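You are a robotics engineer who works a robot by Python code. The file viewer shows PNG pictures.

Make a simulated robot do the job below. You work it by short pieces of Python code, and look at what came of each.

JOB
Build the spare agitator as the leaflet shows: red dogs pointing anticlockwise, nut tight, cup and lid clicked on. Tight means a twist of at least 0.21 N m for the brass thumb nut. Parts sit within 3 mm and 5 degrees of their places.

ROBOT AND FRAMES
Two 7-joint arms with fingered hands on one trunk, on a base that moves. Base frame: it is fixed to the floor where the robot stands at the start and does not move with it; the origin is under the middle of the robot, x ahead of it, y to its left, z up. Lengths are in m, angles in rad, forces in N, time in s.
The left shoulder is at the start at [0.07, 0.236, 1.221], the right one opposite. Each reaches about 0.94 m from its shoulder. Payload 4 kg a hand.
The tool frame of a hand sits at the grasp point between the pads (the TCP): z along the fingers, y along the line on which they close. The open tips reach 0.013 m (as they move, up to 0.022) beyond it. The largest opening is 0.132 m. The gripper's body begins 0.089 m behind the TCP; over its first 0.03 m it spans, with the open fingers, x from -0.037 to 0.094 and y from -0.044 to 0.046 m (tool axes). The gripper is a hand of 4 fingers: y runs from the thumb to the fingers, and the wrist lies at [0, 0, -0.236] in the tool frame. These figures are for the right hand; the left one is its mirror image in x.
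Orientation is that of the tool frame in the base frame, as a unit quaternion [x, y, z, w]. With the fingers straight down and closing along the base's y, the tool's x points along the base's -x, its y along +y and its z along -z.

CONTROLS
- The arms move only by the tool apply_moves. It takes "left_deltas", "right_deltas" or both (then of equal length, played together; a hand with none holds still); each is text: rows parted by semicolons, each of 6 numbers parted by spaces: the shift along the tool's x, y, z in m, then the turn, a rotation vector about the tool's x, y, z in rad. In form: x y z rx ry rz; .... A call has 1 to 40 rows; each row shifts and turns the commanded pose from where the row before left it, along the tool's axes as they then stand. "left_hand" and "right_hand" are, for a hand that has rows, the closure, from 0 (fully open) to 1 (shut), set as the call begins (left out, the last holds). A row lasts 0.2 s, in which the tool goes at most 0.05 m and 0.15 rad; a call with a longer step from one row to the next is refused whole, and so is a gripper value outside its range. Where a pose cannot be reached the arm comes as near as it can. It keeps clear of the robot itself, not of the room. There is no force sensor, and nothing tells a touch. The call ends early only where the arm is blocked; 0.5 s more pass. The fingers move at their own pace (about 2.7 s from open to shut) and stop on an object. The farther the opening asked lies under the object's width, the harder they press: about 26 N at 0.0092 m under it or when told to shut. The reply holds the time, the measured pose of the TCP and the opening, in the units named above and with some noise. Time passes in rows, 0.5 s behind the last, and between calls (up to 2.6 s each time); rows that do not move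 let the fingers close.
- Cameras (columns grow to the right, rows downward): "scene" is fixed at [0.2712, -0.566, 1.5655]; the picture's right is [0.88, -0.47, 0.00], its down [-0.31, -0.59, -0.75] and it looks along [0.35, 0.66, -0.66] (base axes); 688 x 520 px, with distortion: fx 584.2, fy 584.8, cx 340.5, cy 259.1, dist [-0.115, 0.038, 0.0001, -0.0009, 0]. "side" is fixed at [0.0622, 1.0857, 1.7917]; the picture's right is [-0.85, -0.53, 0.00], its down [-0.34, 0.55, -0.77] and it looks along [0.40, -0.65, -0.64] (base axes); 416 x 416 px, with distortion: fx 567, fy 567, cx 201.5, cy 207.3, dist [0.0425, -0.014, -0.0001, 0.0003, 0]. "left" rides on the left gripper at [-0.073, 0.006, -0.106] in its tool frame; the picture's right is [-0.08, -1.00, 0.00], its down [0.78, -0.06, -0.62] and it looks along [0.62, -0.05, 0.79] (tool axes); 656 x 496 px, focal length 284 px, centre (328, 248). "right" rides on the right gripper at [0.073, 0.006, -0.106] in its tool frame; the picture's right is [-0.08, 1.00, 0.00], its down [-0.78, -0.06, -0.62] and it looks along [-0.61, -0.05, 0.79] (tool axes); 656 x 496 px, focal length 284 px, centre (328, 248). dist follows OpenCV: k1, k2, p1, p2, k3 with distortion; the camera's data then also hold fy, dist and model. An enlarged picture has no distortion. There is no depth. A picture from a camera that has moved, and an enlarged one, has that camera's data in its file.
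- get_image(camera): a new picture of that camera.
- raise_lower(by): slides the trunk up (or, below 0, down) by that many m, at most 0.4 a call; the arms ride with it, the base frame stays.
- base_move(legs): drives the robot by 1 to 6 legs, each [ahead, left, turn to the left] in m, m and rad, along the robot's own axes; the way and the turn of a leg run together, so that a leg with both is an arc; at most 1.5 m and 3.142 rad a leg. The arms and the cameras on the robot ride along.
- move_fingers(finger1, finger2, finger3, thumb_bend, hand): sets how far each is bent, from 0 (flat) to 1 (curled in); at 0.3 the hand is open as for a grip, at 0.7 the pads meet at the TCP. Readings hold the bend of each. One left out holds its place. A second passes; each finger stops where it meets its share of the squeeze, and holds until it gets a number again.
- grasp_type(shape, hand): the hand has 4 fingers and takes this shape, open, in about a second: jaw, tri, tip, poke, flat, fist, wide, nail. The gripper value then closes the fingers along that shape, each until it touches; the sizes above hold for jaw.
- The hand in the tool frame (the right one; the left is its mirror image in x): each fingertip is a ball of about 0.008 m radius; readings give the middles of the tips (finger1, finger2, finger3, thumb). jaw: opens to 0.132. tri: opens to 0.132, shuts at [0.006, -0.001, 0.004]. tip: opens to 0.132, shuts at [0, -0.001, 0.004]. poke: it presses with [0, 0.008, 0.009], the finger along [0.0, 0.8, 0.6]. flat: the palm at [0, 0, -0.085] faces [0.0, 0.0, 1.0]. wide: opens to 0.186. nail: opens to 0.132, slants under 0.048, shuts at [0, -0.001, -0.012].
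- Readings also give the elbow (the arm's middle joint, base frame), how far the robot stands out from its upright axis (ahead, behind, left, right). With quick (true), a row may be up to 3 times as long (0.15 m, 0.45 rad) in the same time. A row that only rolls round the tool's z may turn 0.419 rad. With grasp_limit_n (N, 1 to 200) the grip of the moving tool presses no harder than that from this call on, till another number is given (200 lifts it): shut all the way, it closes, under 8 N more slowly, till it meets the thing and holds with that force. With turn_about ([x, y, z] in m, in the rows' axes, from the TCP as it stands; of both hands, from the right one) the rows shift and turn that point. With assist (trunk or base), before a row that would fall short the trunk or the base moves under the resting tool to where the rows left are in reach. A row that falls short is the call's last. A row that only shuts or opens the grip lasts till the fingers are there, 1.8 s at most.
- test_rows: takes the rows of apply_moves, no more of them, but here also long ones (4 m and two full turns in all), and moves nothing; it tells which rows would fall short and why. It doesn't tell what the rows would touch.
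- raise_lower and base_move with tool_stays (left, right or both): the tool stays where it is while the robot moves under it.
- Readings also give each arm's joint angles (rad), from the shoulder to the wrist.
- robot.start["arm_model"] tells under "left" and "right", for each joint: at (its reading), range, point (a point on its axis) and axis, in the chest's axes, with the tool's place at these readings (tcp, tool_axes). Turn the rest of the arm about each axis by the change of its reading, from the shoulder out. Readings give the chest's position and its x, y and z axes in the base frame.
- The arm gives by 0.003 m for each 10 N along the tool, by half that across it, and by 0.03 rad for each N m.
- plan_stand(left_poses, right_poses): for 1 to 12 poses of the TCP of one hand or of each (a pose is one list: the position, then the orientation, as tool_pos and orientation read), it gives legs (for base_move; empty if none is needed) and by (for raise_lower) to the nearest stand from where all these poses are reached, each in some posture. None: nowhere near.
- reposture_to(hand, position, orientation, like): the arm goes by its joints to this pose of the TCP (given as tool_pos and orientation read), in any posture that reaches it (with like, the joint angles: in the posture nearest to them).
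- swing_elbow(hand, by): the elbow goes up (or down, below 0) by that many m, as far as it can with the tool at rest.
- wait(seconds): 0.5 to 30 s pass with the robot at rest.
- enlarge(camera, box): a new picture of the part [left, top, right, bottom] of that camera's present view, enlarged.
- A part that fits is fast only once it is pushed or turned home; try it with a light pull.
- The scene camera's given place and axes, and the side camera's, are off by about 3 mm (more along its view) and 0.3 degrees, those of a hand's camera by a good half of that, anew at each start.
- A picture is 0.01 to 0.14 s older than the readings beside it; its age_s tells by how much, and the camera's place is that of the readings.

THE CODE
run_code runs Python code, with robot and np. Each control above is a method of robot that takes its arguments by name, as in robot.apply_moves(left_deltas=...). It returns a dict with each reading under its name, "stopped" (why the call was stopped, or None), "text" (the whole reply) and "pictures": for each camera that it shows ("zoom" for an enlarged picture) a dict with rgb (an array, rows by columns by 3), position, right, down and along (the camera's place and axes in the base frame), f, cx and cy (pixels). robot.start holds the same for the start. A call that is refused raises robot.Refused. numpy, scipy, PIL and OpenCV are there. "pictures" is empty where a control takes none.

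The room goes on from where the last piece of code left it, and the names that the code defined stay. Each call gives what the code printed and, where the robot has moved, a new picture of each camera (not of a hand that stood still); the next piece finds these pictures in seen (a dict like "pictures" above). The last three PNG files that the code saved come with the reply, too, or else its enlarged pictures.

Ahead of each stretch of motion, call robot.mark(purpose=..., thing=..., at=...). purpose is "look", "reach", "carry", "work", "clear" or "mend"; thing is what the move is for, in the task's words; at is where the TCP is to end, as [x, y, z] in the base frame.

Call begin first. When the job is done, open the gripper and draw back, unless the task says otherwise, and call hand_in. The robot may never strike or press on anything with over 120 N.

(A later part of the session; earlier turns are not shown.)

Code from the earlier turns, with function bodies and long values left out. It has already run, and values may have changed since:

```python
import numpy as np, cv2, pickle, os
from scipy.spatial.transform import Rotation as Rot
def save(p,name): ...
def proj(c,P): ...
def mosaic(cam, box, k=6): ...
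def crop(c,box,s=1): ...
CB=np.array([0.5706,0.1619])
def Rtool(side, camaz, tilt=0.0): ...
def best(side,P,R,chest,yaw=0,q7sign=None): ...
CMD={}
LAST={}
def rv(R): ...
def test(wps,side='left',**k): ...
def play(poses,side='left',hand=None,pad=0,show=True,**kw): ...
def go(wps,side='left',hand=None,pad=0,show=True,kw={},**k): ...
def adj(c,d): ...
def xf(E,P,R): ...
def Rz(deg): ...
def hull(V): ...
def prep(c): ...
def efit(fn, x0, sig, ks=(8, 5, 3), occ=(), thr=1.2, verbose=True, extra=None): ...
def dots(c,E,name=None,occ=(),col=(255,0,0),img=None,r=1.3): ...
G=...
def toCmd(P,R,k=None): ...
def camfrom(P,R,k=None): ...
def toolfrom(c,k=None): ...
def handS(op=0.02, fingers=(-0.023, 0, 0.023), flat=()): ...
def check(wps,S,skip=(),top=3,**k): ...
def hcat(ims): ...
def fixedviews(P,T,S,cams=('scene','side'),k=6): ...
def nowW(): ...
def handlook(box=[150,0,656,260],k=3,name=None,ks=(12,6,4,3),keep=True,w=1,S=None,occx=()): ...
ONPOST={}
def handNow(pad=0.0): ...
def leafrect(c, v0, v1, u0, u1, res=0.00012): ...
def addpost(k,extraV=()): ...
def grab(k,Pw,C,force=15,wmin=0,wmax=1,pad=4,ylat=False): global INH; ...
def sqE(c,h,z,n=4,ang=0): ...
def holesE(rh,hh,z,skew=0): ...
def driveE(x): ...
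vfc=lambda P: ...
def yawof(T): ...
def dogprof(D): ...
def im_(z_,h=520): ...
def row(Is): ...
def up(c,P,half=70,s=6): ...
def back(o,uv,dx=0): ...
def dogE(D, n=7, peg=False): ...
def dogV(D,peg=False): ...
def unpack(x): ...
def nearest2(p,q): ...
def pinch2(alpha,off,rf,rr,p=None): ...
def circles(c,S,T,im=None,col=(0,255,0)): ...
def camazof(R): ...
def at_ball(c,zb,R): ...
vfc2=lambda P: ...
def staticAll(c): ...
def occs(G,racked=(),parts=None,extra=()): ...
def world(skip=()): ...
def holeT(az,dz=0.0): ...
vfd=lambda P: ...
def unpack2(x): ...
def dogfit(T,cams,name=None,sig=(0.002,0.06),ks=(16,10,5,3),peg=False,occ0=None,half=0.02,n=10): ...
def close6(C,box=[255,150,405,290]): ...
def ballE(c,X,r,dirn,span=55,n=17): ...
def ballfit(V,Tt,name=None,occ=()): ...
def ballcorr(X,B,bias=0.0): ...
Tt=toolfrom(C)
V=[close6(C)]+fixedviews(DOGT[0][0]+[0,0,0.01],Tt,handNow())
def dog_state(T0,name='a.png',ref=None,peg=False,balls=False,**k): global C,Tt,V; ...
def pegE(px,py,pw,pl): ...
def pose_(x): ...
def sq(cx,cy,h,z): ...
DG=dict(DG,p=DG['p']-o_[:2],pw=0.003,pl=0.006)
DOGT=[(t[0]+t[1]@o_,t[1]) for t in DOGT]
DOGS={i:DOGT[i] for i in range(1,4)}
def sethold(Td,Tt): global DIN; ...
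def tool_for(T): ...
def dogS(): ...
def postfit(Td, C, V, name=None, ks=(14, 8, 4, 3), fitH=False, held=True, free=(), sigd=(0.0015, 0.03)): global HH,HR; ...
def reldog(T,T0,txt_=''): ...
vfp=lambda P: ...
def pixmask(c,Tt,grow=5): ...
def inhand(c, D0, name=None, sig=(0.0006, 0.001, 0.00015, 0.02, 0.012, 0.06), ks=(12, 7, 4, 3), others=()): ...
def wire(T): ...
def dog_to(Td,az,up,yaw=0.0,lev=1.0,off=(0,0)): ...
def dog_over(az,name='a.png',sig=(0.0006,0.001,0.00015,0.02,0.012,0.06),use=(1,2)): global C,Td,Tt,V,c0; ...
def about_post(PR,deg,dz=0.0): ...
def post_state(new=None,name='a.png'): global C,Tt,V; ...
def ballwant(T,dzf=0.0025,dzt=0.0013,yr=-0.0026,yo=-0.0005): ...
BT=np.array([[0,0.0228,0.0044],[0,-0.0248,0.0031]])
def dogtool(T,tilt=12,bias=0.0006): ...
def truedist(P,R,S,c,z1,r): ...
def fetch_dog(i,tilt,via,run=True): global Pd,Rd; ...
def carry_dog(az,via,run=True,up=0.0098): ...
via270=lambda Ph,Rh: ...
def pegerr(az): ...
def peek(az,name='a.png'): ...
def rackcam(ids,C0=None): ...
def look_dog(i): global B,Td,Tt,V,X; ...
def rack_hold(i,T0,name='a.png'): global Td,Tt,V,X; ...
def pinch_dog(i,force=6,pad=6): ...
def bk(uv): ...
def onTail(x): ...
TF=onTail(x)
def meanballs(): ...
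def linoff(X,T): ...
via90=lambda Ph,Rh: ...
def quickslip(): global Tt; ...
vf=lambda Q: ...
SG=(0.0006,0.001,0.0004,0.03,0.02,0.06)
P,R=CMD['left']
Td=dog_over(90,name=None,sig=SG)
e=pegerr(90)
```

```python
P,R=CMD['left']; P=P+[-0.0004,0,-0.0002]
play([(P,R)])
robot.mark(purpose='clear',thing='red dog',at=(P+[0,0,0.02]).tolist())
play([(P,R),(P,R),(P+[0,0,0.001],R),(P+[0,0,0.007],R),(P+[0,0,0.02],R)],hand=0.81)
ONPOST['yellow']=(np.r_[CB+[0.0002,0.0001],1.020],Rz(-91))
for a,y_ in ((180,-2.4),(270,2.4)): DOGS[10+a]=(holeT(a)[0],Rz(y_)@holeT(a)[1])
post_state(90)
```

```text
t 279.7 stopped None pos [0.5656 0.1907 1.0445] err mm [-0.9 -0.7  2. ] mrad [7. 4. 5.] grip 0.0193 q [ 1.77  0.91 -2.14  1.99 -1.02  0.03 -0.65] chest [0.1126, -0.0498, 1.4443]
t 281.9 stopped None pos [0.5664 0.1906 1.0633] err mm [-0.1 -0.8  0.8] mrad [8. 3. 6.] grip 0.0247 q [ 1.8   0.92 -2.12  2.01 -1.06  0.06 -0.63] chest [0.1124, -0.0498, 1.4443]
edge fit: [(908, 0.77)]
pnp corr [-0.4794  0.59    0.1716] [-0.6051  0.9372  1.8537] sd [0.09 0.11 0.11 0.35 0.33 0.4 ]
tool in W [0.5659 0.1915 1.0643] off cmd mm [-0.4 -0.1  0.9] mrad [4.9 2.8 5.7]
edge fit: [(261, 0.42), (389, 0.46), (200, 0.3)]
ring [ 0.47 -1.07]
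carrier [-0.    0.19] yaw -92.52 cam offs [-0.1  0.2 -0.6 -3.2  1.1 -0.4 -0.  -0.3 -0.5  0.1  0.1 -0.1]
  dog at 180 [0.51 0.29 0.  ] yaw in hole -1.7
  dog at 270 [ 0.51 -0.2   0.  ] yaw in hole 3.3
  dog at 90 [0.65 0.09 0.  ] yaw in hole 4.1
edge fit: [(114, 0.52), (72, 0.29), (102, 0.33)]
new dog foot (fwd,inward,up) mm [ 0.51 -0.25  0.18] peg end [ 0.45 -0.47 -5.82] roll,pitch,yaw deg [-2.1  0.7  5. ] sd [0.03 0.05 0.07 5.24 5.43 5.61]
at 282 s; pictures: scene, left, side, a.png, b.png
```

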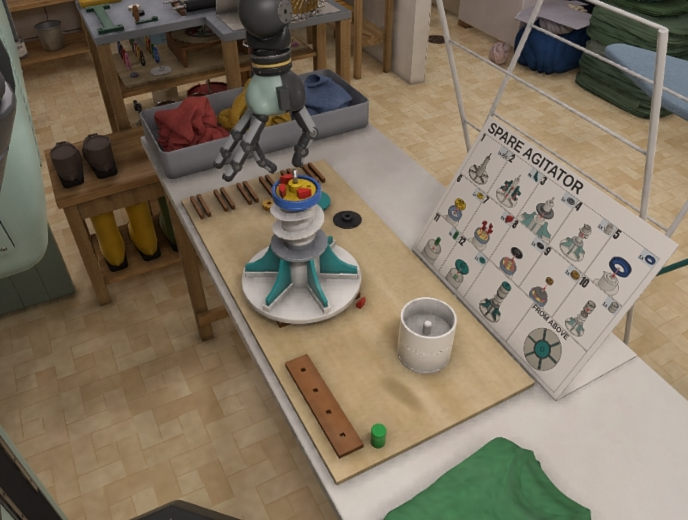

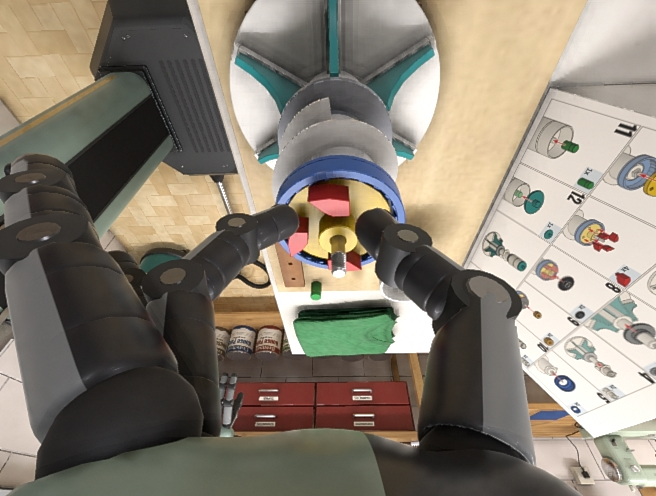

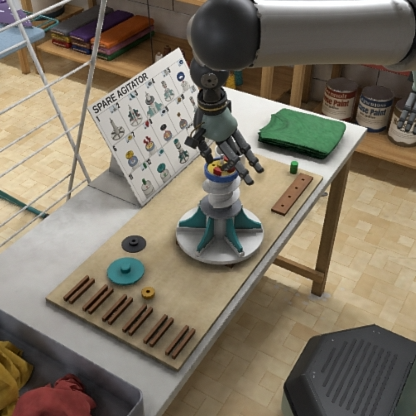

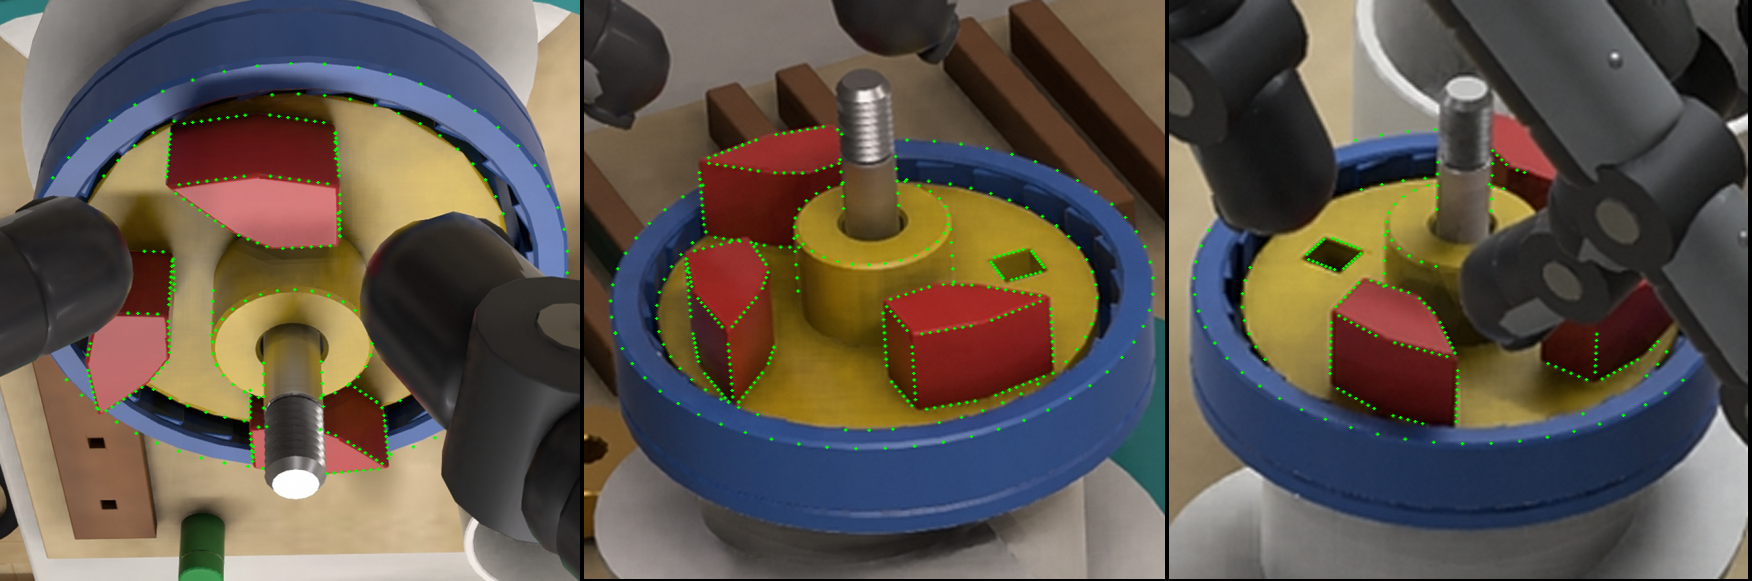

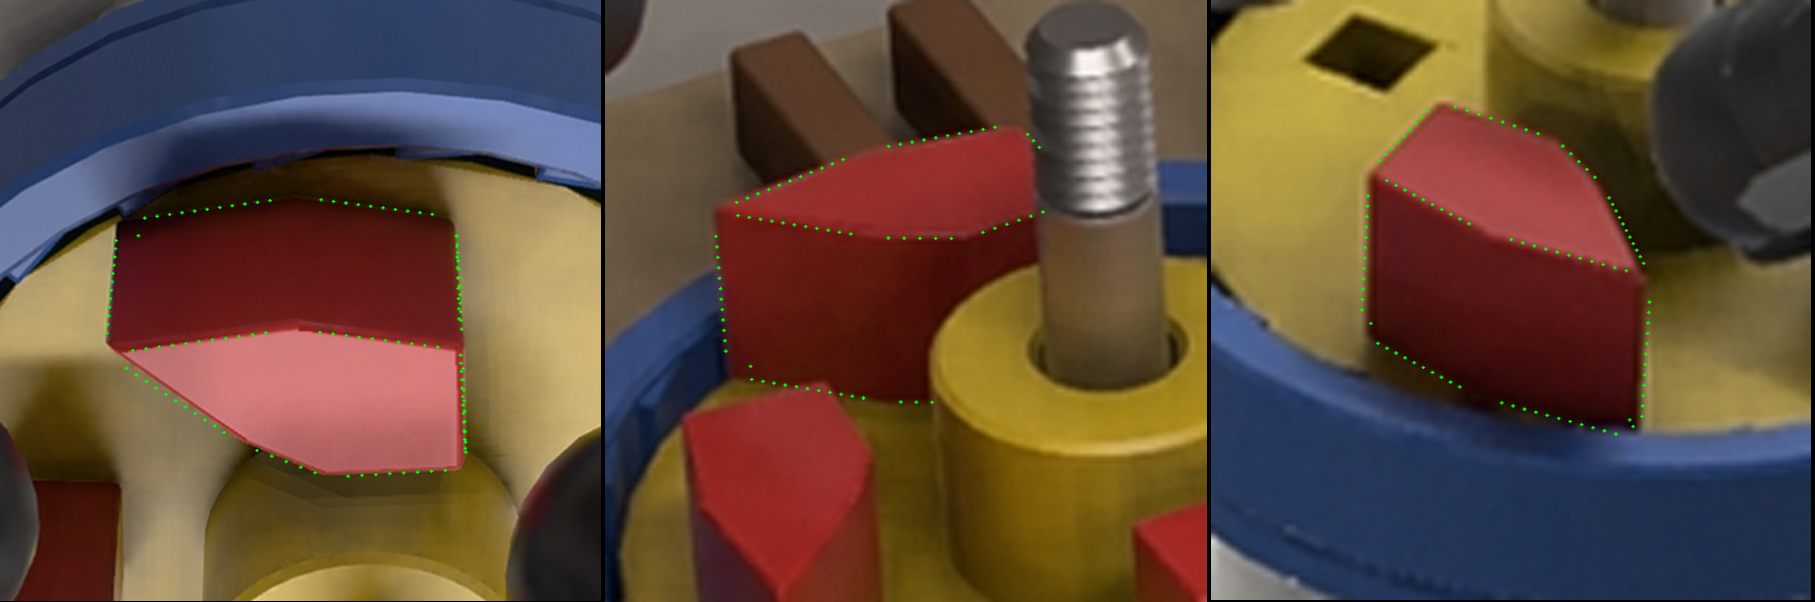

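```python
def balltool(B,tilt,BTo=BT,bias=0.0):
    b=(B[0]-B[1])/np.linalg.norm(B[0]-B[1]); R=Rtool('left',np.degrees(np.arctan2(b[1],b[0]))-90,tilt)
    a=R@(BTo[0]-BTo[1]); a/=np.linalg.norm(a); R=Rot.from_rotvec(np.cross(a,b)).as_matrix()@R
    return B.mean(0)+b*bias-R@BTo.mean(0),R
BT2=np.array([[0,0.020,0.004],[0,-0.0215,0.0025]])
B1=np.array([[0.0113,-0.0041,DG['h']+0.0083],[0.0118,-0.0042,-0.0098]])
P1,R1=balltool(xf(B1,*TF),-16,BT2); print(P1,camazof(R1))
print({k:round(float(G[k]),4) for k in ('bx0','bx1','by0','by1','bz','kx0','kx1','ky0','ky1')})
chs=np.array(LAST['chest position']); P,R=nowW()
wF=[toCmd(P+[0.005,0,0.04],R)+(0.02,),toCmd(np.array([0.66,0.05,1.10]),Rz(-8)@R1)+(0.05,),toCmd(P1+[0.012,-0.02,0.10],R1)+(0.04,),toCmd(P1+[0,0,0.02],R1)+(0.01,),toCmd(P1+[0,0,0.001],R1)]
vfF=lambda Q: 0.04 if Q[2]>0.865 else 0.013
S_open=handS(0.024,fingers=(0,),flat=(-0.023,0.023)); check(wF,S_open,top=7,vf=vfF)
# stand at the rack's corner
cor=np.array([G['kx0'],G['ky1']]); dg=np.array([-1,1])/np.sqrt(2)
zs=np.r_[dg,0]; Rs=np.c_[[0,0,1.],np.cross(zs,[0,0,1.]),zs]; TS=(np.r_[cor-dg*0.009,0.8233]-Rs@np.array([DG['p'][0,0],-0.0008,0.0062]),Rs)
P2,R2=balltool(xf(B1,*TS),-16,BT2); print(P2,camazof(R2))
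B3=np.array([[0.0005,-0.0063-0.0085,0.0103],[0.0016,0.0048+0.0098,0.0103]])
for tl in (45,50,55,60,65):
    P3,R3=balltool(xf(B3,*TS),tl,BT2); TH=(np.array([0.4855,DOGT[1][0][1],0.8233]),Rz(90)); Din=(R3.T@(TS[0]-P3),R3.T@TS[1]); R4=TH[1]@Din[1].T; P4=TH[0]-R4@Din[0]
    print(tl,'pick',best('left',P3,R3,chs),'insert',camazof(R4).round(0),best('left',P4,R4,chs))
TH=(np.array([0.4855,DOGT[1][0][1],0.8233]),Rz(90))
for tl in (0,6,12): print('length',tl,best('left',*dogtool(TH,tl),chs),best('left',*dogtool(holeT(0,0.01),tl),chs))
r=test(wF+[toCmd(P1+[0.0,-0.02,0.06],R1),toCmd(P2+[0,0,0.05],R2),toCmd(P2,R2)])
```

```text
[0.6423 0.0603 0.8345] -240.30157295616985
{'bx0': 0.4464, 'bx1': 0.8048, 'by0': -0.2165, 'by1': 0.5402, 'bz': 0.813, 'kx0': 0.466, 'kx1': 0.5058, 'ky0': -0.1866, 'ky1': 0.0027}
clear
   (4.2, 'dog20', 'row', 54, [0.0, 0.019, 0.005, 0.008])
   (5.1, 'disc', 'row', 55, [0.0, 0.019, 0.005, 0.008])
   (8.5, 'table', 'row', 56, [0.0, -0.021, 0.004, 0.01])
   (12.8, 'groove330', 'row', 55, [0.0, -0.028, -0.012, 0.011])
   (15.6, 'set30', 'row', 0, [0.0, -0.021, 0.004, 0.01])
   (16.5, 'groove270', 'row', 56, [-0.023, 0.087, -0.032, 0.01])
   (16.5, 'dog190', 'row', 0, [0.0, 0.019, 0.005, 0.008])
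[ 0.4691 -0.0065  0.844 ] 45.386748467046004
45 pick (array([ 0.5257,  0.7738, -1.8415,  1.8166,  0.379 , -0.4941, -0.8   ]), np.float64(0.6966629450335411)) insert -91.0 (array([ 0.6522,  0.6264, -1.547 ,  1.5515, -0.4585, -0.0273,  2.05  ]), np.float64(0.9519699999999993))
50 pick (array([ 0.3991,  0.7837, -1.7318,  1.7751,  0.4314, -0.3663, -0.9   ]), np.float64(0.7381486951268201)) insert -91.0 (array([ 0.6867,  0.6094, -1.5641,  1.5875, -0.5078, -0.138 ,  2.1   ]), np.float64(0.9019699999999995))
55 pick (array([ 0.3237,  0.7779, -1.6814,  1.7228,  0.4888, -0.2384, -0.95  ]), np.float64(0.7904368416493484)) insert -91.0 (array([ 0.7107,  0.5832, -1.5645,  1.6119, -0.5755, -0.2453,  2.15  ]), np.float64(0.8519699999999997))
60 pick (array([ 0.3087,  0.7592, -1.7107,  1.6569,  0.5766, -0.1212, -0.95  ]), np.float64(0.8549590845058481)) insert -91.0 (array([ 0.7227,  0.5479, -1.5478,  1.624 , -0.6611, -0.3496,  2.2   ]), np.float64(0.8019699999999998))
65 pick (array([ 0.1181,  0.7376, -1.4621,  1.5967,  0.5009,  0.0514, -1.05  ]), np.float64(0.916521822000848)) insert -91.0 (array([ 0.7227,  0.5035, -1.5153,  1.6229, -0.7632, -0.4517,  2.25  ]), np.float64(0.7028961879041222))
length 0 (array([ 1.1895,  0.0572, -2.0774,  1.4649, -1.005 , -0.3249, -1.85  ]), np.float64(0.4586524084927049)) (array([ 1.7723,  0.6851, -2.1114,  1.8772, -1.1305,  0.03  , -2.15  ]), np.float64(0.33562641878910804))
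length 6 (array([ 1.1966,  0.0303, -2.0724,  1.3709, -1.0321, -0.1707, -1.9   ]), np.float64(0.4317185249539977)) (array([ 1.8561,  0.5717, -2.26  ,  1.7877, -1.0599,  0.215 , -2.15  ]), np.float64(0.3056260463297571))
length 12 (array([ 1.2071, -0.014 , -2.0941,  1.2588, -1.0511, -0.0023, -1.95  ]), np.float64(0.3874139218766082)) (array([ 1.8444,  0.499 , -2.282 ,  1.6749, -1.0963,  0.3552, -2.2   ]), np.float64(0.28363166578793253))
25 rows; every row is in reach
left fingertips at the last pose, as now bent (base frame): [[0.41, 0.077, 0.863], [0.455, 0.008, 0.839], [0.383, 0.043, 0.846], [0.486, -0.023, 0.839]]
at 282 s; pictures: scene, side
```

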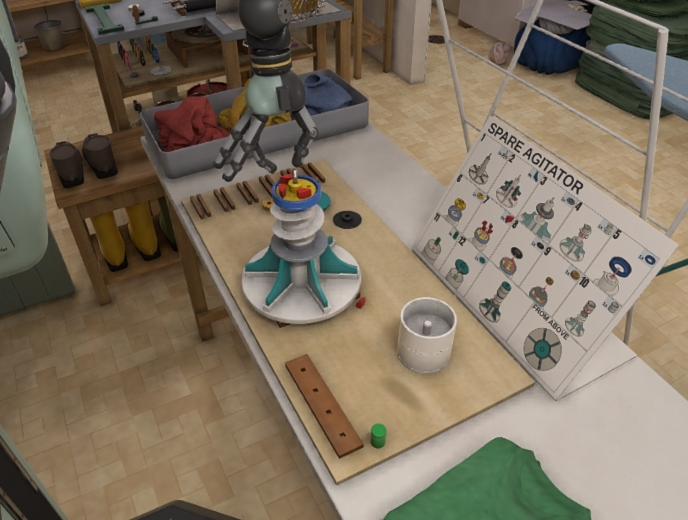

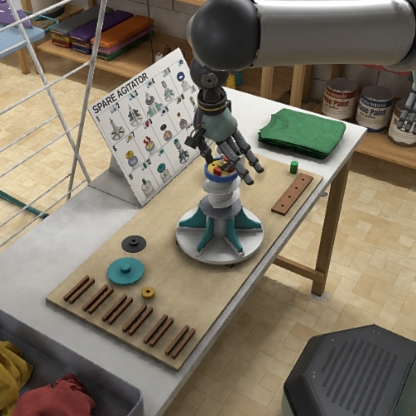

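```python
robot.mark(purpose='mend',thing='fallen red dog (pick it up from the board)',at=P1.tolist())
go(wF,vf=vfF,hand=0.815,kw=dict(grasp_limit_n=200))
def dog_local(T0,name='a.png',box=[255,150,405,290],fixed=('scene','side'),ks=(14,8,4,3),fixT=False):
    global V,Tt
    Tn=nowW(); c=dict(mosaic('left',box,k=6)); prep(c); c.update(camfrom(*Tn)); c=pixmask(c,Tn)
    E=xf(dogE(DG,14,True),*T0); oc=[hull(xf(v,*T0))+[0,0,0,-0.0003] for v in dogV(DG,True)]
    x=efit(lambda x:[(adj(c,x),E)],np.zeros(6),[0.0012]*3+[0.002]*3,(28,16,8,4,3),oc); c=adj(c,x); Tt=toolfrom(c); print('tool',Tt[0],'off cmd',((Tt[0]-Tn[0])*1000).round(1))
    V=[c]+fixedviews(T0[0],Tt,handNow(),cams=fixed)
    ims=[]
    for v in V:
        m=T0[0]+T0[1]@[0.004,0,0.005]; u=proj(v,m)[0]; h=0.034*v['f']/np.linalg.norm(m-v['position']); ims.append(dots(crop(v,[u[0]-h,u[1]-h*0.7,u[0]+h,u[1]+h*0.7],310/h),E,None,oc,col=(0,255,0),r=1.1))
    save(hcat(ims),name)
DOGS.pop(20); C=handlook(box=[130,0,540,330],S=handNow(),keep=True); dog_local(TF,fixed=('scene',))
X=ballfit(V,Tt,'b.png'); print('balls in dog frame',((X-TF[0])@TF[1]*1000).round(1)); ballcorr(X,xf(B1,*TF));
```

```text
t 286.0 stopped None pos [0.6416 0.0586 0.8346] err mm [-1.2 -1.5 -0.1] mrad [3. 1. 2.] grip 0.0247 q [ 1.2  -0.16 -2.34  0.61 -1.13  0.29 -0.11] chest [0.1128, -0.0527, 1.4476]
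edge fit: [(74, 0.97)]
pnp corr [-0.2356  1.1354 -0.8379] [-0.6423 -2.1721 -0.1301] sd [0.18 0.22 0.1  1.89 1.53 1.18]
tool in W [0.6414 0.0601 0.8347] off cmd mm [-0.9 -0.2 -0.8] mrad [ 1.8 -1.3  1.2]
edge fit: [(130, 0.86)]
tool [0.6429 0.0605 0.8314] off cmd [ 1.5  1.4 -4.1]
edge fit: [(29, 1.36), (8, 0.94)]
balls [[0.6236 0.0513 0.827 ]
 [0.6621 0.0725 0.8274]] r [0.0084 0.0101] tool frame [[ -0.2  21.3   5. ]
 [  0.1 -22.7   3.7]]
balls in dog frame [[  7.2  -3.7  27.2]
 [  7.6  -4.1 -16.8]]
ball corr mm [-0.36 -0.51  4.17] deg [ 0.19 -0.34  0.25]
at 286 s; pictures: scene, left, side, a.png, b.png
```

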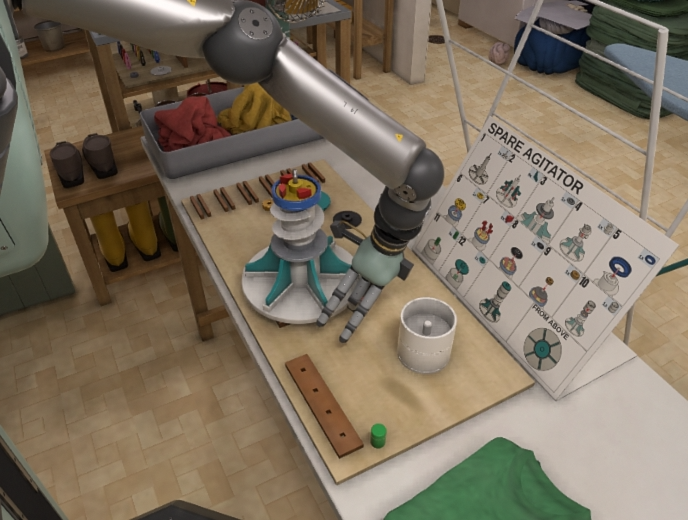

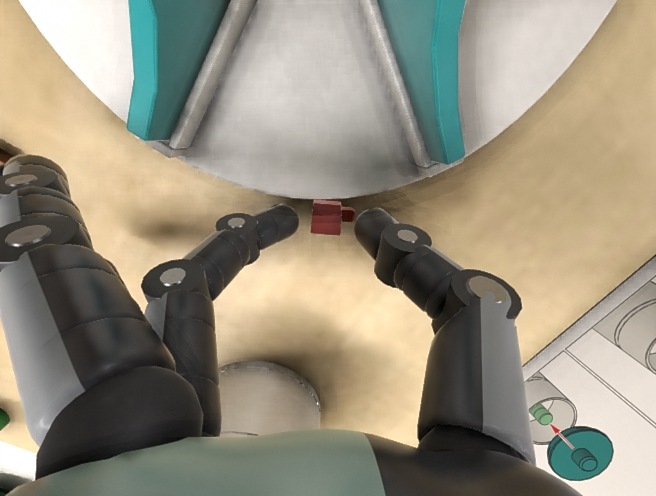

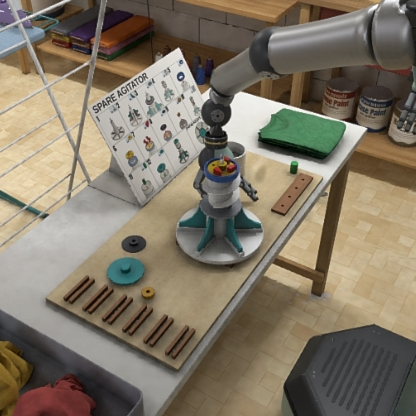

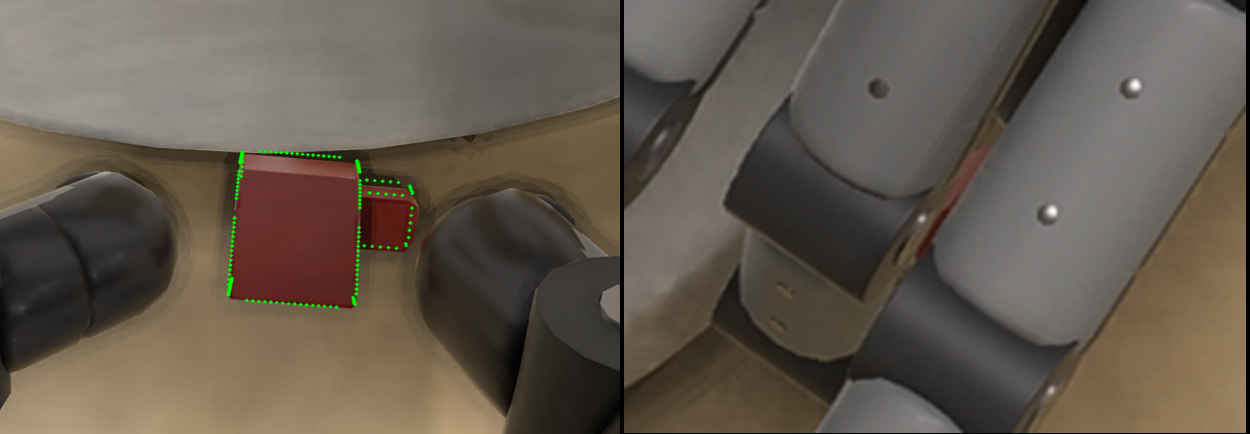

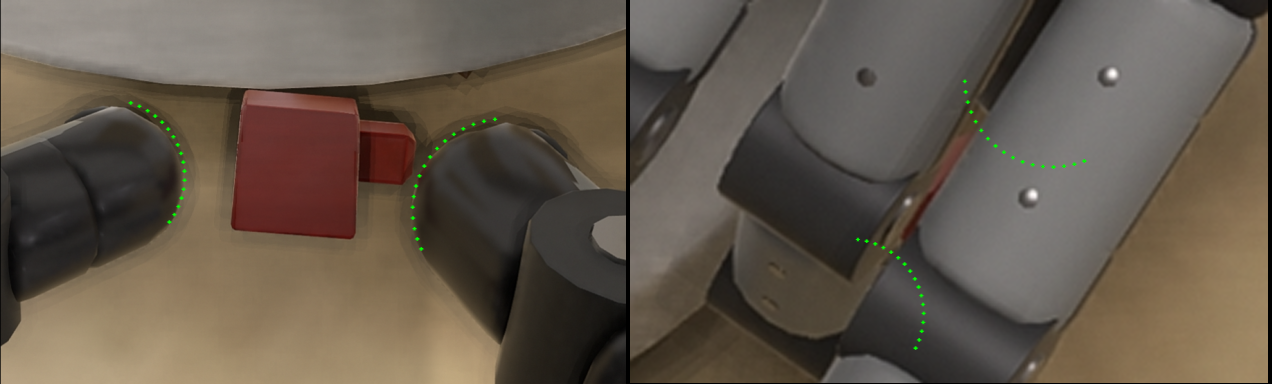

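```python
play([CMD['left']],hand=1.0,pad=6,grasp_limit_n=5); print(LAST['left_fingertips'])
C=handlook(box=[130,0,540,330],S=handNow(),keep=False); Tt=toolfrom(C)
sethold(TF,Tt)
c=close6(C); Td=inhand(c,DIN,'a.png',sig=(0.0002,0.0008,0.0008,0.03,0.03,0.03)); sethold(Td,Tt)
```

```text
t 288.4 stopped None pos [0.6417 0.0586 0.8347] err mm [-1.1 -1.5  0. ] mrad [3. 1. 2.] grip 0.0073 q [ 1.2  -0.16 -2.34  0.61 -1.13  0.29 -0.11] chest [0.1128, -0.0527, 1.4476]
[[-0.0228, 0.0844, 0.0002], [0.0004, 0.0129, 0.0048], [0.0234, 0.0838, 0.0015], [0.0002, -0.0143, 0.0038]]
edge fit: [(80, 0.86)]
pnp corr [-0.2535  0.7937 -0.8521] [ 2.1763 -2.0394  0.7906] sd [0.17 0.2  0.09 1.63 1.39 1.14]
tool in W [0.6415 0.0601 0.8346] off cmd mm [-0.8 -0.1 -0.9] mrad [ 4.6 -1.2  2.1]
edge fit: [(48, 0.38)]
slip (fwd,in,up) mm [ 0.1  -0.7   0.18] deg [ 6.6 -0.2 -2.4]
at 288 s; pictures: scene, left, side, a.png
```

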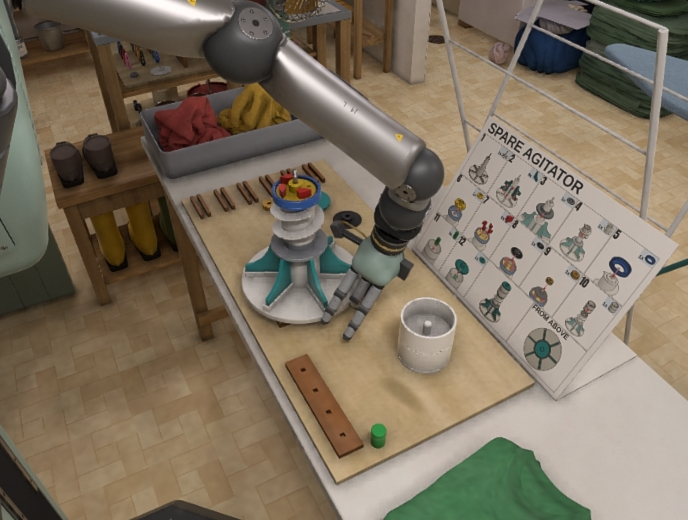

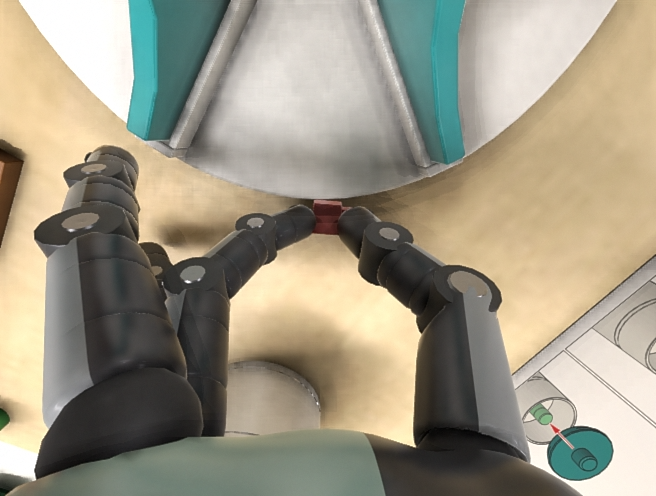

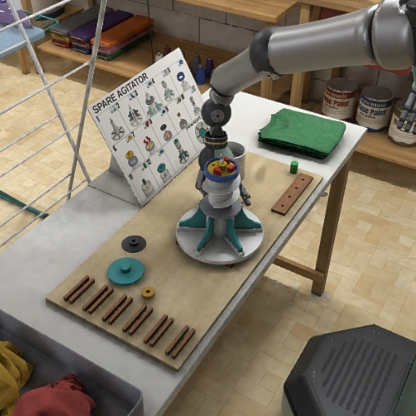

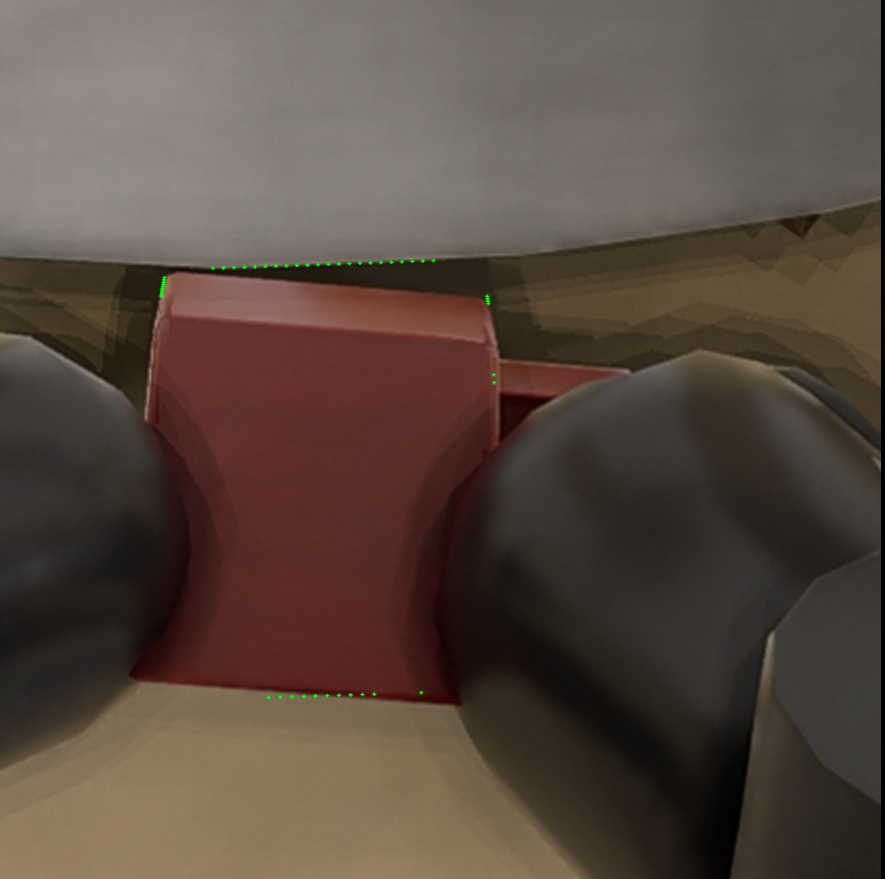

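```python
sethold((TF[0]+TF[1]@[0,0,0.0],TF[1]),Tt)
P,R=nowW(); P2,R2=tool_for((TS[0]+[0,0,0.003],TS[1]))
wS=[toCmd(P+[0.002,-0.004,0.03],R)+(0.015,),toCmd(np.array([0.59,-0.005,0.89]),Rz(-25)@R)+(0.04,),toCmd(P2+[0.006,-0.002,0.03],R2)+(0.02,),toCmd(P2,R2)]
vfS=lambda Q: 0.01 if min(np.linalg.norm(Q-P),np.linalg.norm(Q-P2))<0.012 else 0.035
check(wS,np.vstack([handNow(),dogS()]),top=6,vf=vfS,skip=('table',)); r=test(wS,vf=vfS); assert 'every row is in reach' in r['text']
robot.mark(purpose='mend',thing='fallen red dog (stand it on the rack to take it by its sides)',at=tool_for(TS)[0].tolist())
go(wS,vf=vfS)
def held_fit(name='a.png',ks=(12,8,4,3),sig=(0.0015,0.04)):
    global Td,Tt,V,C
    C=handlook(box=[130,0,540,330],S=handNow(),keep=False); Tt=toolfrom(C); T0=(Tt[0]+Tt[1]@DIN[0],Tt[1]@DIN[1])
    Vf=fixedviews(T0[0],Tt,handNow()); Vf=[dict(c,spheres=np.c_[c['spheres'][:,:3],c['spheres'][:,3]-0.0015]) for c in Vf]
    V=[pixmask(close6(C),Tt)]+Vf; Td=dogfit(T0,V,name,peg=True,ks=ks,sig=sig); old=DIN; sethold(Td,Tt)
    print('slip',((DIN[0]-old[0])*1000).round(2),np.degrees(rv(old[1].T@DIN[1])).round(1))
held_fit(); print('off target mm',((Td[0]-TS[0])*1000).round(2),'deg',np.degrees(rv(Td[1]@TS[1].T)).round(1))
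```

```text
clear
   (3.2, 'rack', 'row', 33, [0.006, -0.008, 0.02, 0.0])
   (6.5, 'disc', 'row', 0, [0.0, 0.013, 0.005, 0.008])
   (10.4, 'groove270', 'row', 0, [-0.023, 0.078, -0.017, 0.01])
   (14.4, 'set23', 'row', 0, [-0.023, 0.072, -0.03, 0.01])
   (16.1, 'groove330', 'row', 0, [0.0, -0.025, -0.016, 0.011])
   (18.2, 'set27', 'row', 0, [-0.08, 0.006, -0.113, 0.018])
15 rows; every row is in reach
left fingertips at the last pose, as now bent (base frame): [[0.425, 0.068, 0.854], [0.461, 0.003, 0.842], [0.393, 0.037, 0.841], [0.48, -0.016, 0.843]]
t 292.3 stopped None pos [ 0.4687 -0.0069  0.8465] err mm [-0.6 -0.9  0.3] mrad [6. 3. 7.] grip 0.0072 q [ 1.25 -0.08 -2.28  1.61 -1.17 -0.48 -0.55] chest [0.1112, -0.0532, 1.448]
edge fit: [(39, 0.34)]
pnp corr [1.4197 0.0957 0.1226] [ 2.2943 -0.7952  4.1987] sd [0.43 0.36 0.44 2.02 2.67 1.04]
tool in W [ 0.47   -0.0062  0.8474] off cmd mm [ 1.2 -0.4  0.3] mrad [6.5 1.  8.8]
edge fit: [(31, 0.81), (34, 0.9), (70, 0.47)]
slip [0.69 1.12 0.34] [-1.   1.5 -1.7]
off target mm [-0.02  0.13  2.76] deg [ 2.7 -0.  -0.5]
at 292 s; pictures: scene, left, side, a.png
```

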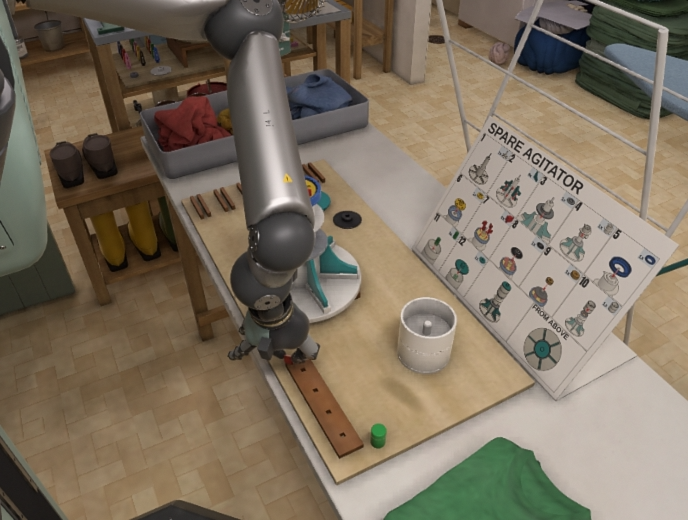

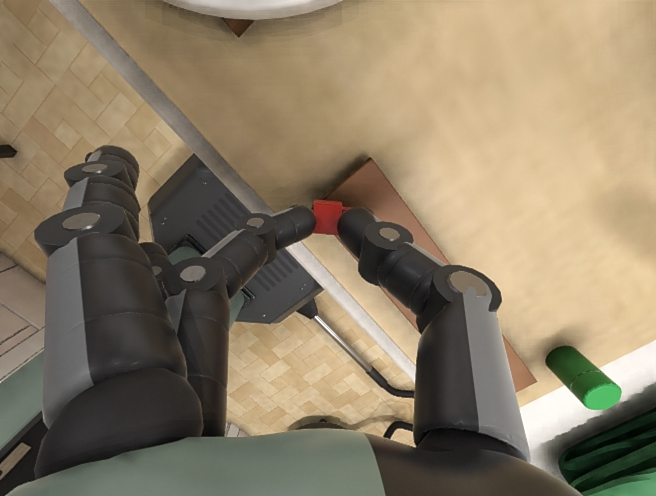

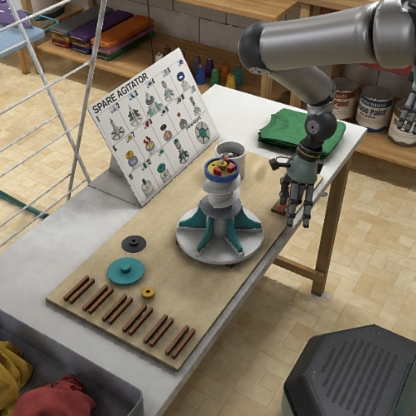

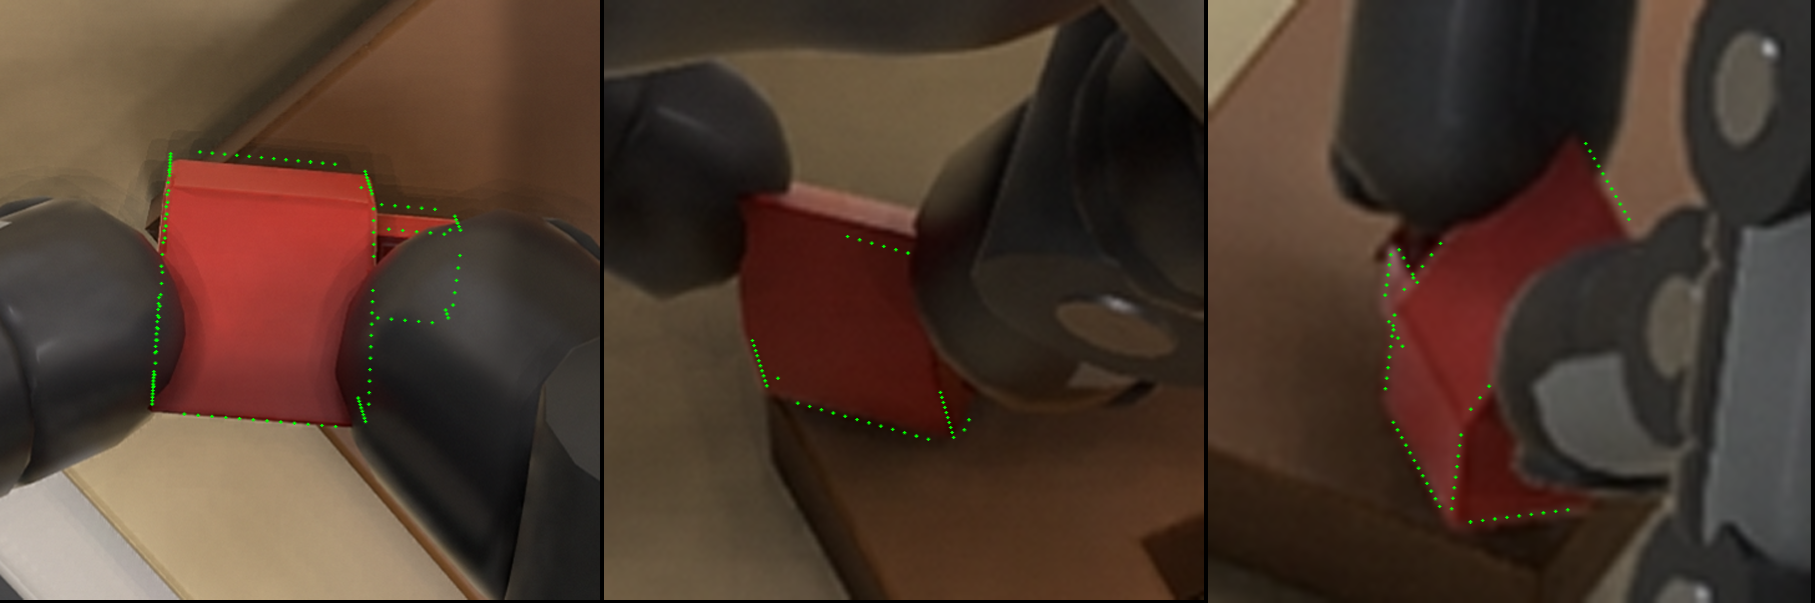

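```python
P,R=CMD['left']
play([(P+[0,0,z],R) for z in (-0.0018,-0.003,-0.0034)],hand=1.0,grasp_limit_n=2,pad=1)
P,R=CMD['left']
robot.mark(purpose='mend',thing='fallen red dog (let go of it on the rack)',at=(P+[0,0,0.025]).tolist())
play([(P,R),(P,R),(P+[0,0,0.001],R),(P+[0,0,0.008],R),(P+[0,0,0.024],R)],hand=0.83)
Tn=nowW(); Vf=fixedviews(TS[0],Tn,handNow()); Vf=[dict(c,spheres=np.c_[c['spheres'][:,:3],c['spheres'][:,3]-0.001]) for c in Vf]
C=handlook(box=[130,0,540,330],S=handNow(),keep=False); Vh=pixmask(close6(C,[255,120,405,270]),toolfrom(C))
T_=dogfit(TS,Vf,'a.png',peg=True,ks=(10,6,4,3)); print('off target mm',((T_[0]-TS[0])*1000).round(2),'deg',np.degrees(rv(T_[1]@TS[1].T)).round(1))
save(Vh['rgb'],'b.png')
```

```text
t 293.5 stopped None pos [ 0.4682 -0.007   0.8449] err mm [-1.1 -1.   2.1] mrad [6. 3. 7.] grip 0.007 q [ 1.25 -0.08 -2.28  1.6  -1.16 -0.49 -0.56] chest [0.1111, -0.0532, 1.448]
t 296.0 stopped None pos [ 0.4695 -0.0069  0.8675] err mm [ 0.2 -0.9  0.7] mrad [4. 2. 6.] grip 0.0229 q [ 1.29 -0.07 -2.25  1.67 -1.21 -0.48 -0.51] chest [0.111, -0.0531, 1.448]
edge fit: [(47, 0.45)]
pnp corr [ 0.7825  0.0342 -0.8686] [ 3.3079 -0.1982  3.9138] sd [0.46 0.42 0.35 2.   2.53 0.87]
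tool in W [ 0.4699 -0.0061  0.8673] off cmd mm [ 1.1 -0.4 -0.4] mrad [6.3 1.1 8.4]
edge fit: [(133, 0.4), (108, 0.46)]
off target mm [-0.64  1.37 -0.04] deg [-1.1 -0.1 -0.1]
at 296 s; pictures: scene, left, side, a.png, b.png
```

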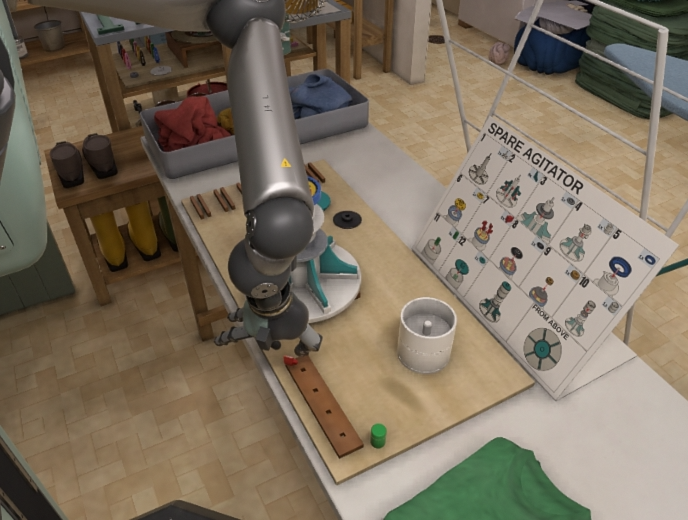

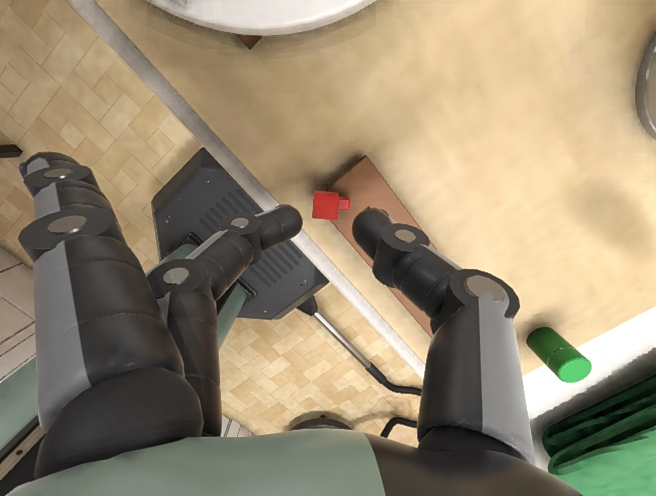

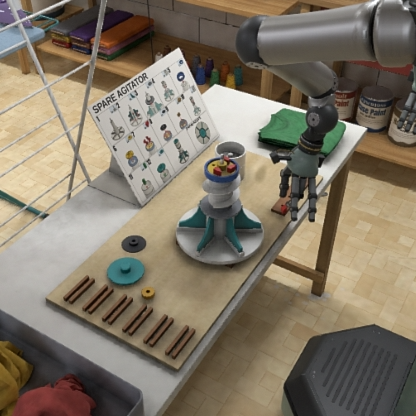

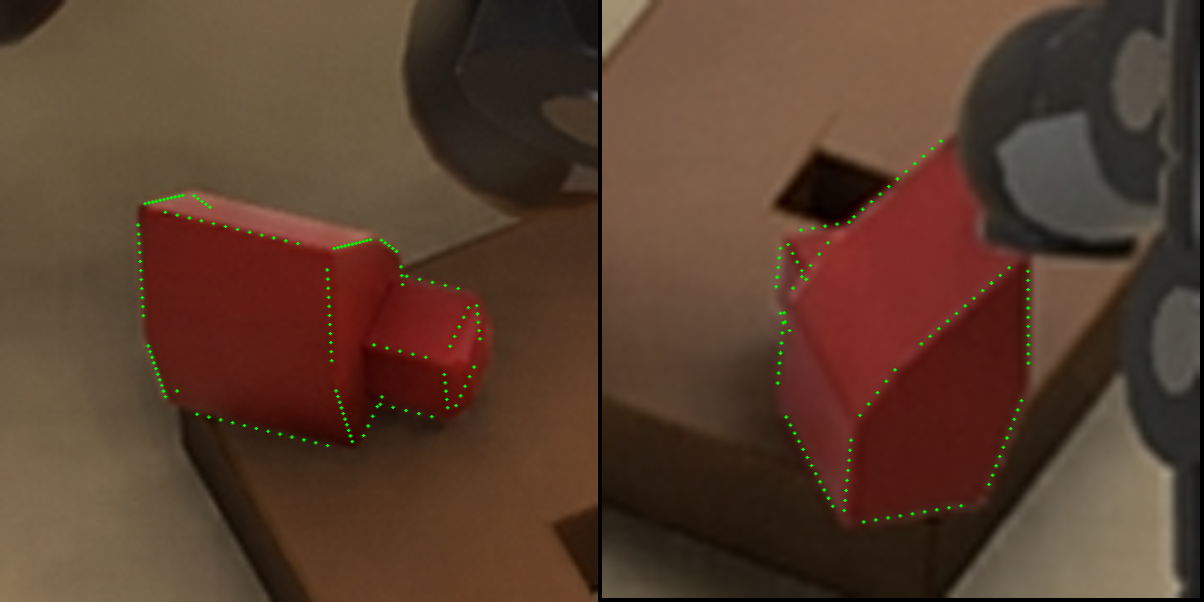

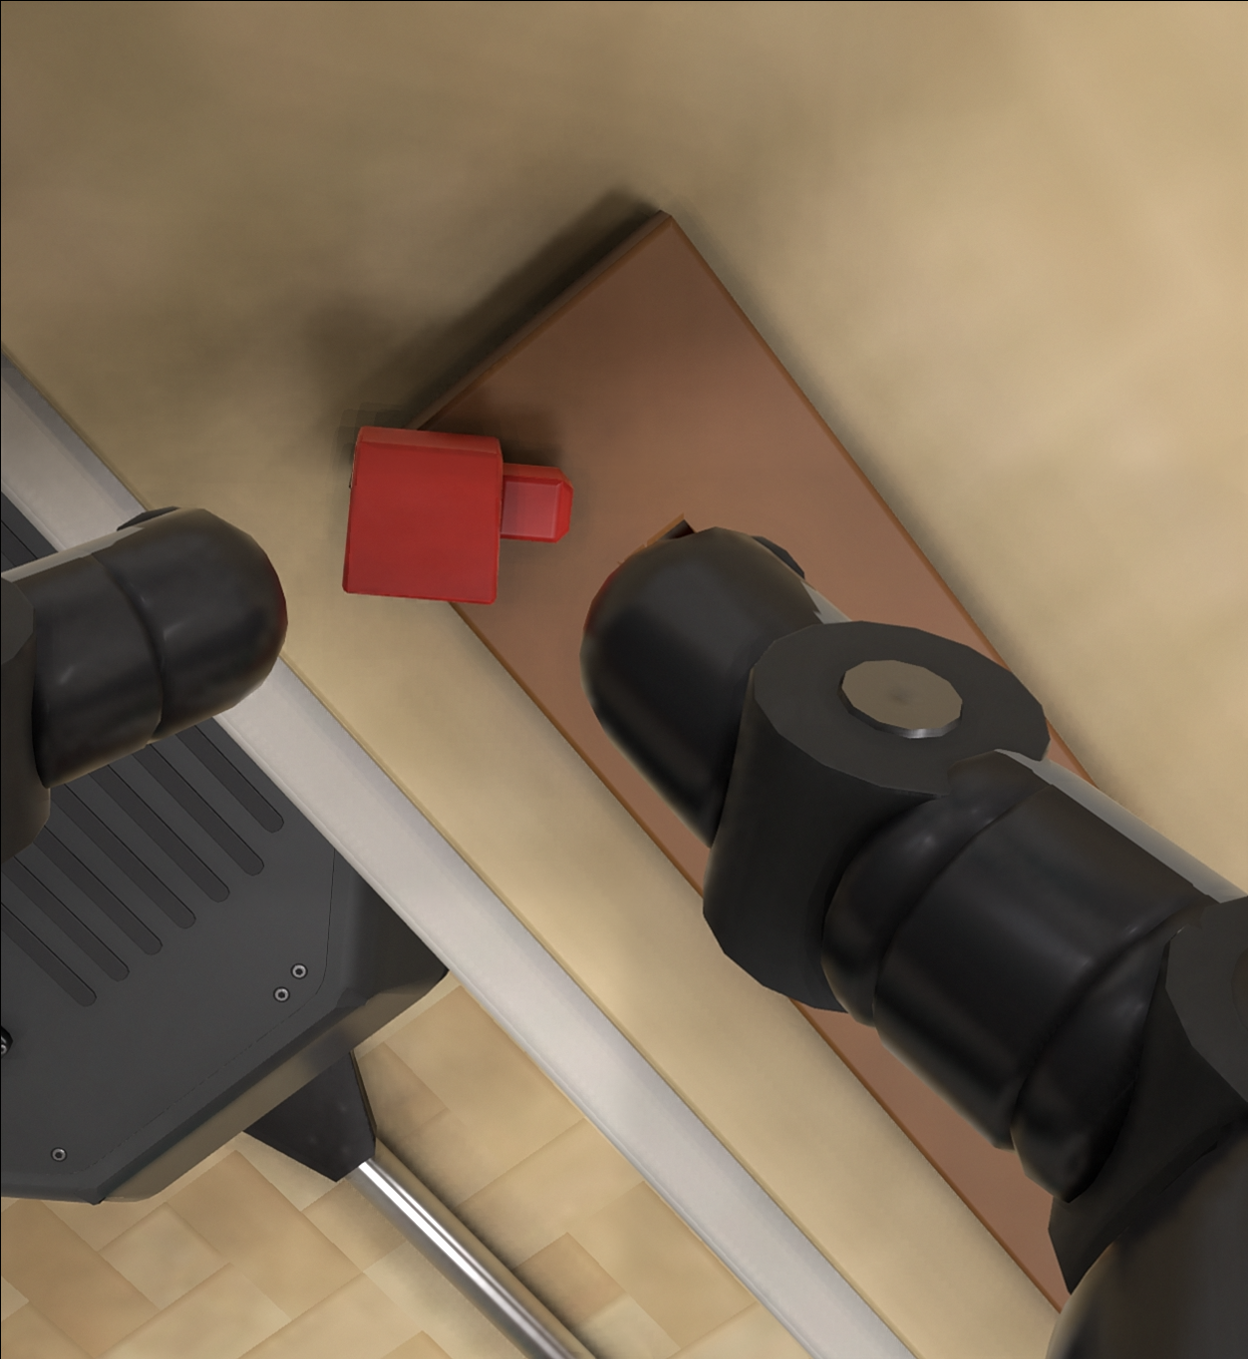

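```python
a_=np.degrees(np.arctan2(T_[1][1,2],T_[1][0,2])); zs=np.array([np.cos(np.radians(a_)),np.sin(np.radians(a_)),0]); Rs=np.c_[[0,0,1.],np.cross(zs,[0,0,1.]),zs]
mid_=np.array([0.002,-0.001,0.006]); pm=T_[0]+T_[1]@mid_; pm[2]=0.8233+0.006+0.002+0.0002; TS2=(pm-Rs@mid_,Rs); print(TS2[0],a_)
DOGS[20]=TS2
B3=np.array([[0.0006,-0.0063-0.0085,0.0098],[0.0016,0.0048+0.0098,0.0098]])
P3,R3=balltool(xf(B3,*TS2),60,BT2); print(P3,camazof(R3),xf(B3,*TS2))
P,R=nowW()
wL=[toCmd(P3+zs*0.022+[0,0,0.042],Rot.from_rotvec(rv(R3@R.T)*0.55).as_matrix()@R)+(0.03,),toCmd(P3+zs*0.028+[0,0,0.016],R3)+(0.012,),toCmd(P3+[0,0,0.0005],R3)]
vfL=lambda Q: 0.01 if np.linalg.norm(Q-P3)<0.02 else 0.03
check(wL,handS(0.0225,fingers=(0,),flat=(-0.023,0.023)),top=6,vf=vfL); r=test(wL,vf=vfL)
```

```text
[ 0.4766 -0.0061  0.8295] 134.85580731386858
[0.4672 0.0023 0.8322] -226.93610178053402 [[ 0.4592 -0.0096  0.8301]
 [ 0.4801  0.0111  0.8311]]
clear
   (0.8, 'rack', 'row', 41, [0.0, 0.018, 0.005, 0.008])
   (3.6, 'dog20', 'row', 40, [0.0, 0.018, 0.005, 0.008])
   (8.2, 'table', 'row', 41, [0.0, -0.02, 0.004, 0.01])
   (11.4, 'disc', 'row', 40, [0.0, -0.052, -0.043, 0.013])
   (12.1, 'groove210', 'row', 39, [0.0, -0.052, -0.043, 0.013])
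   (16.3, 'set19', 'row', 40, [0.0, -0.052, -0.043, 0.013])
19 rows; every row is in reach
left fingertips at the last pose, as now bent (base frame): [[0.384, -0.052, 0.815], [0.457, -0.015, 0.829], [0.394, -0.069, 0.856], [0.485, 0.013, 0.831]]
at 296 s; pictures: scene, side
```

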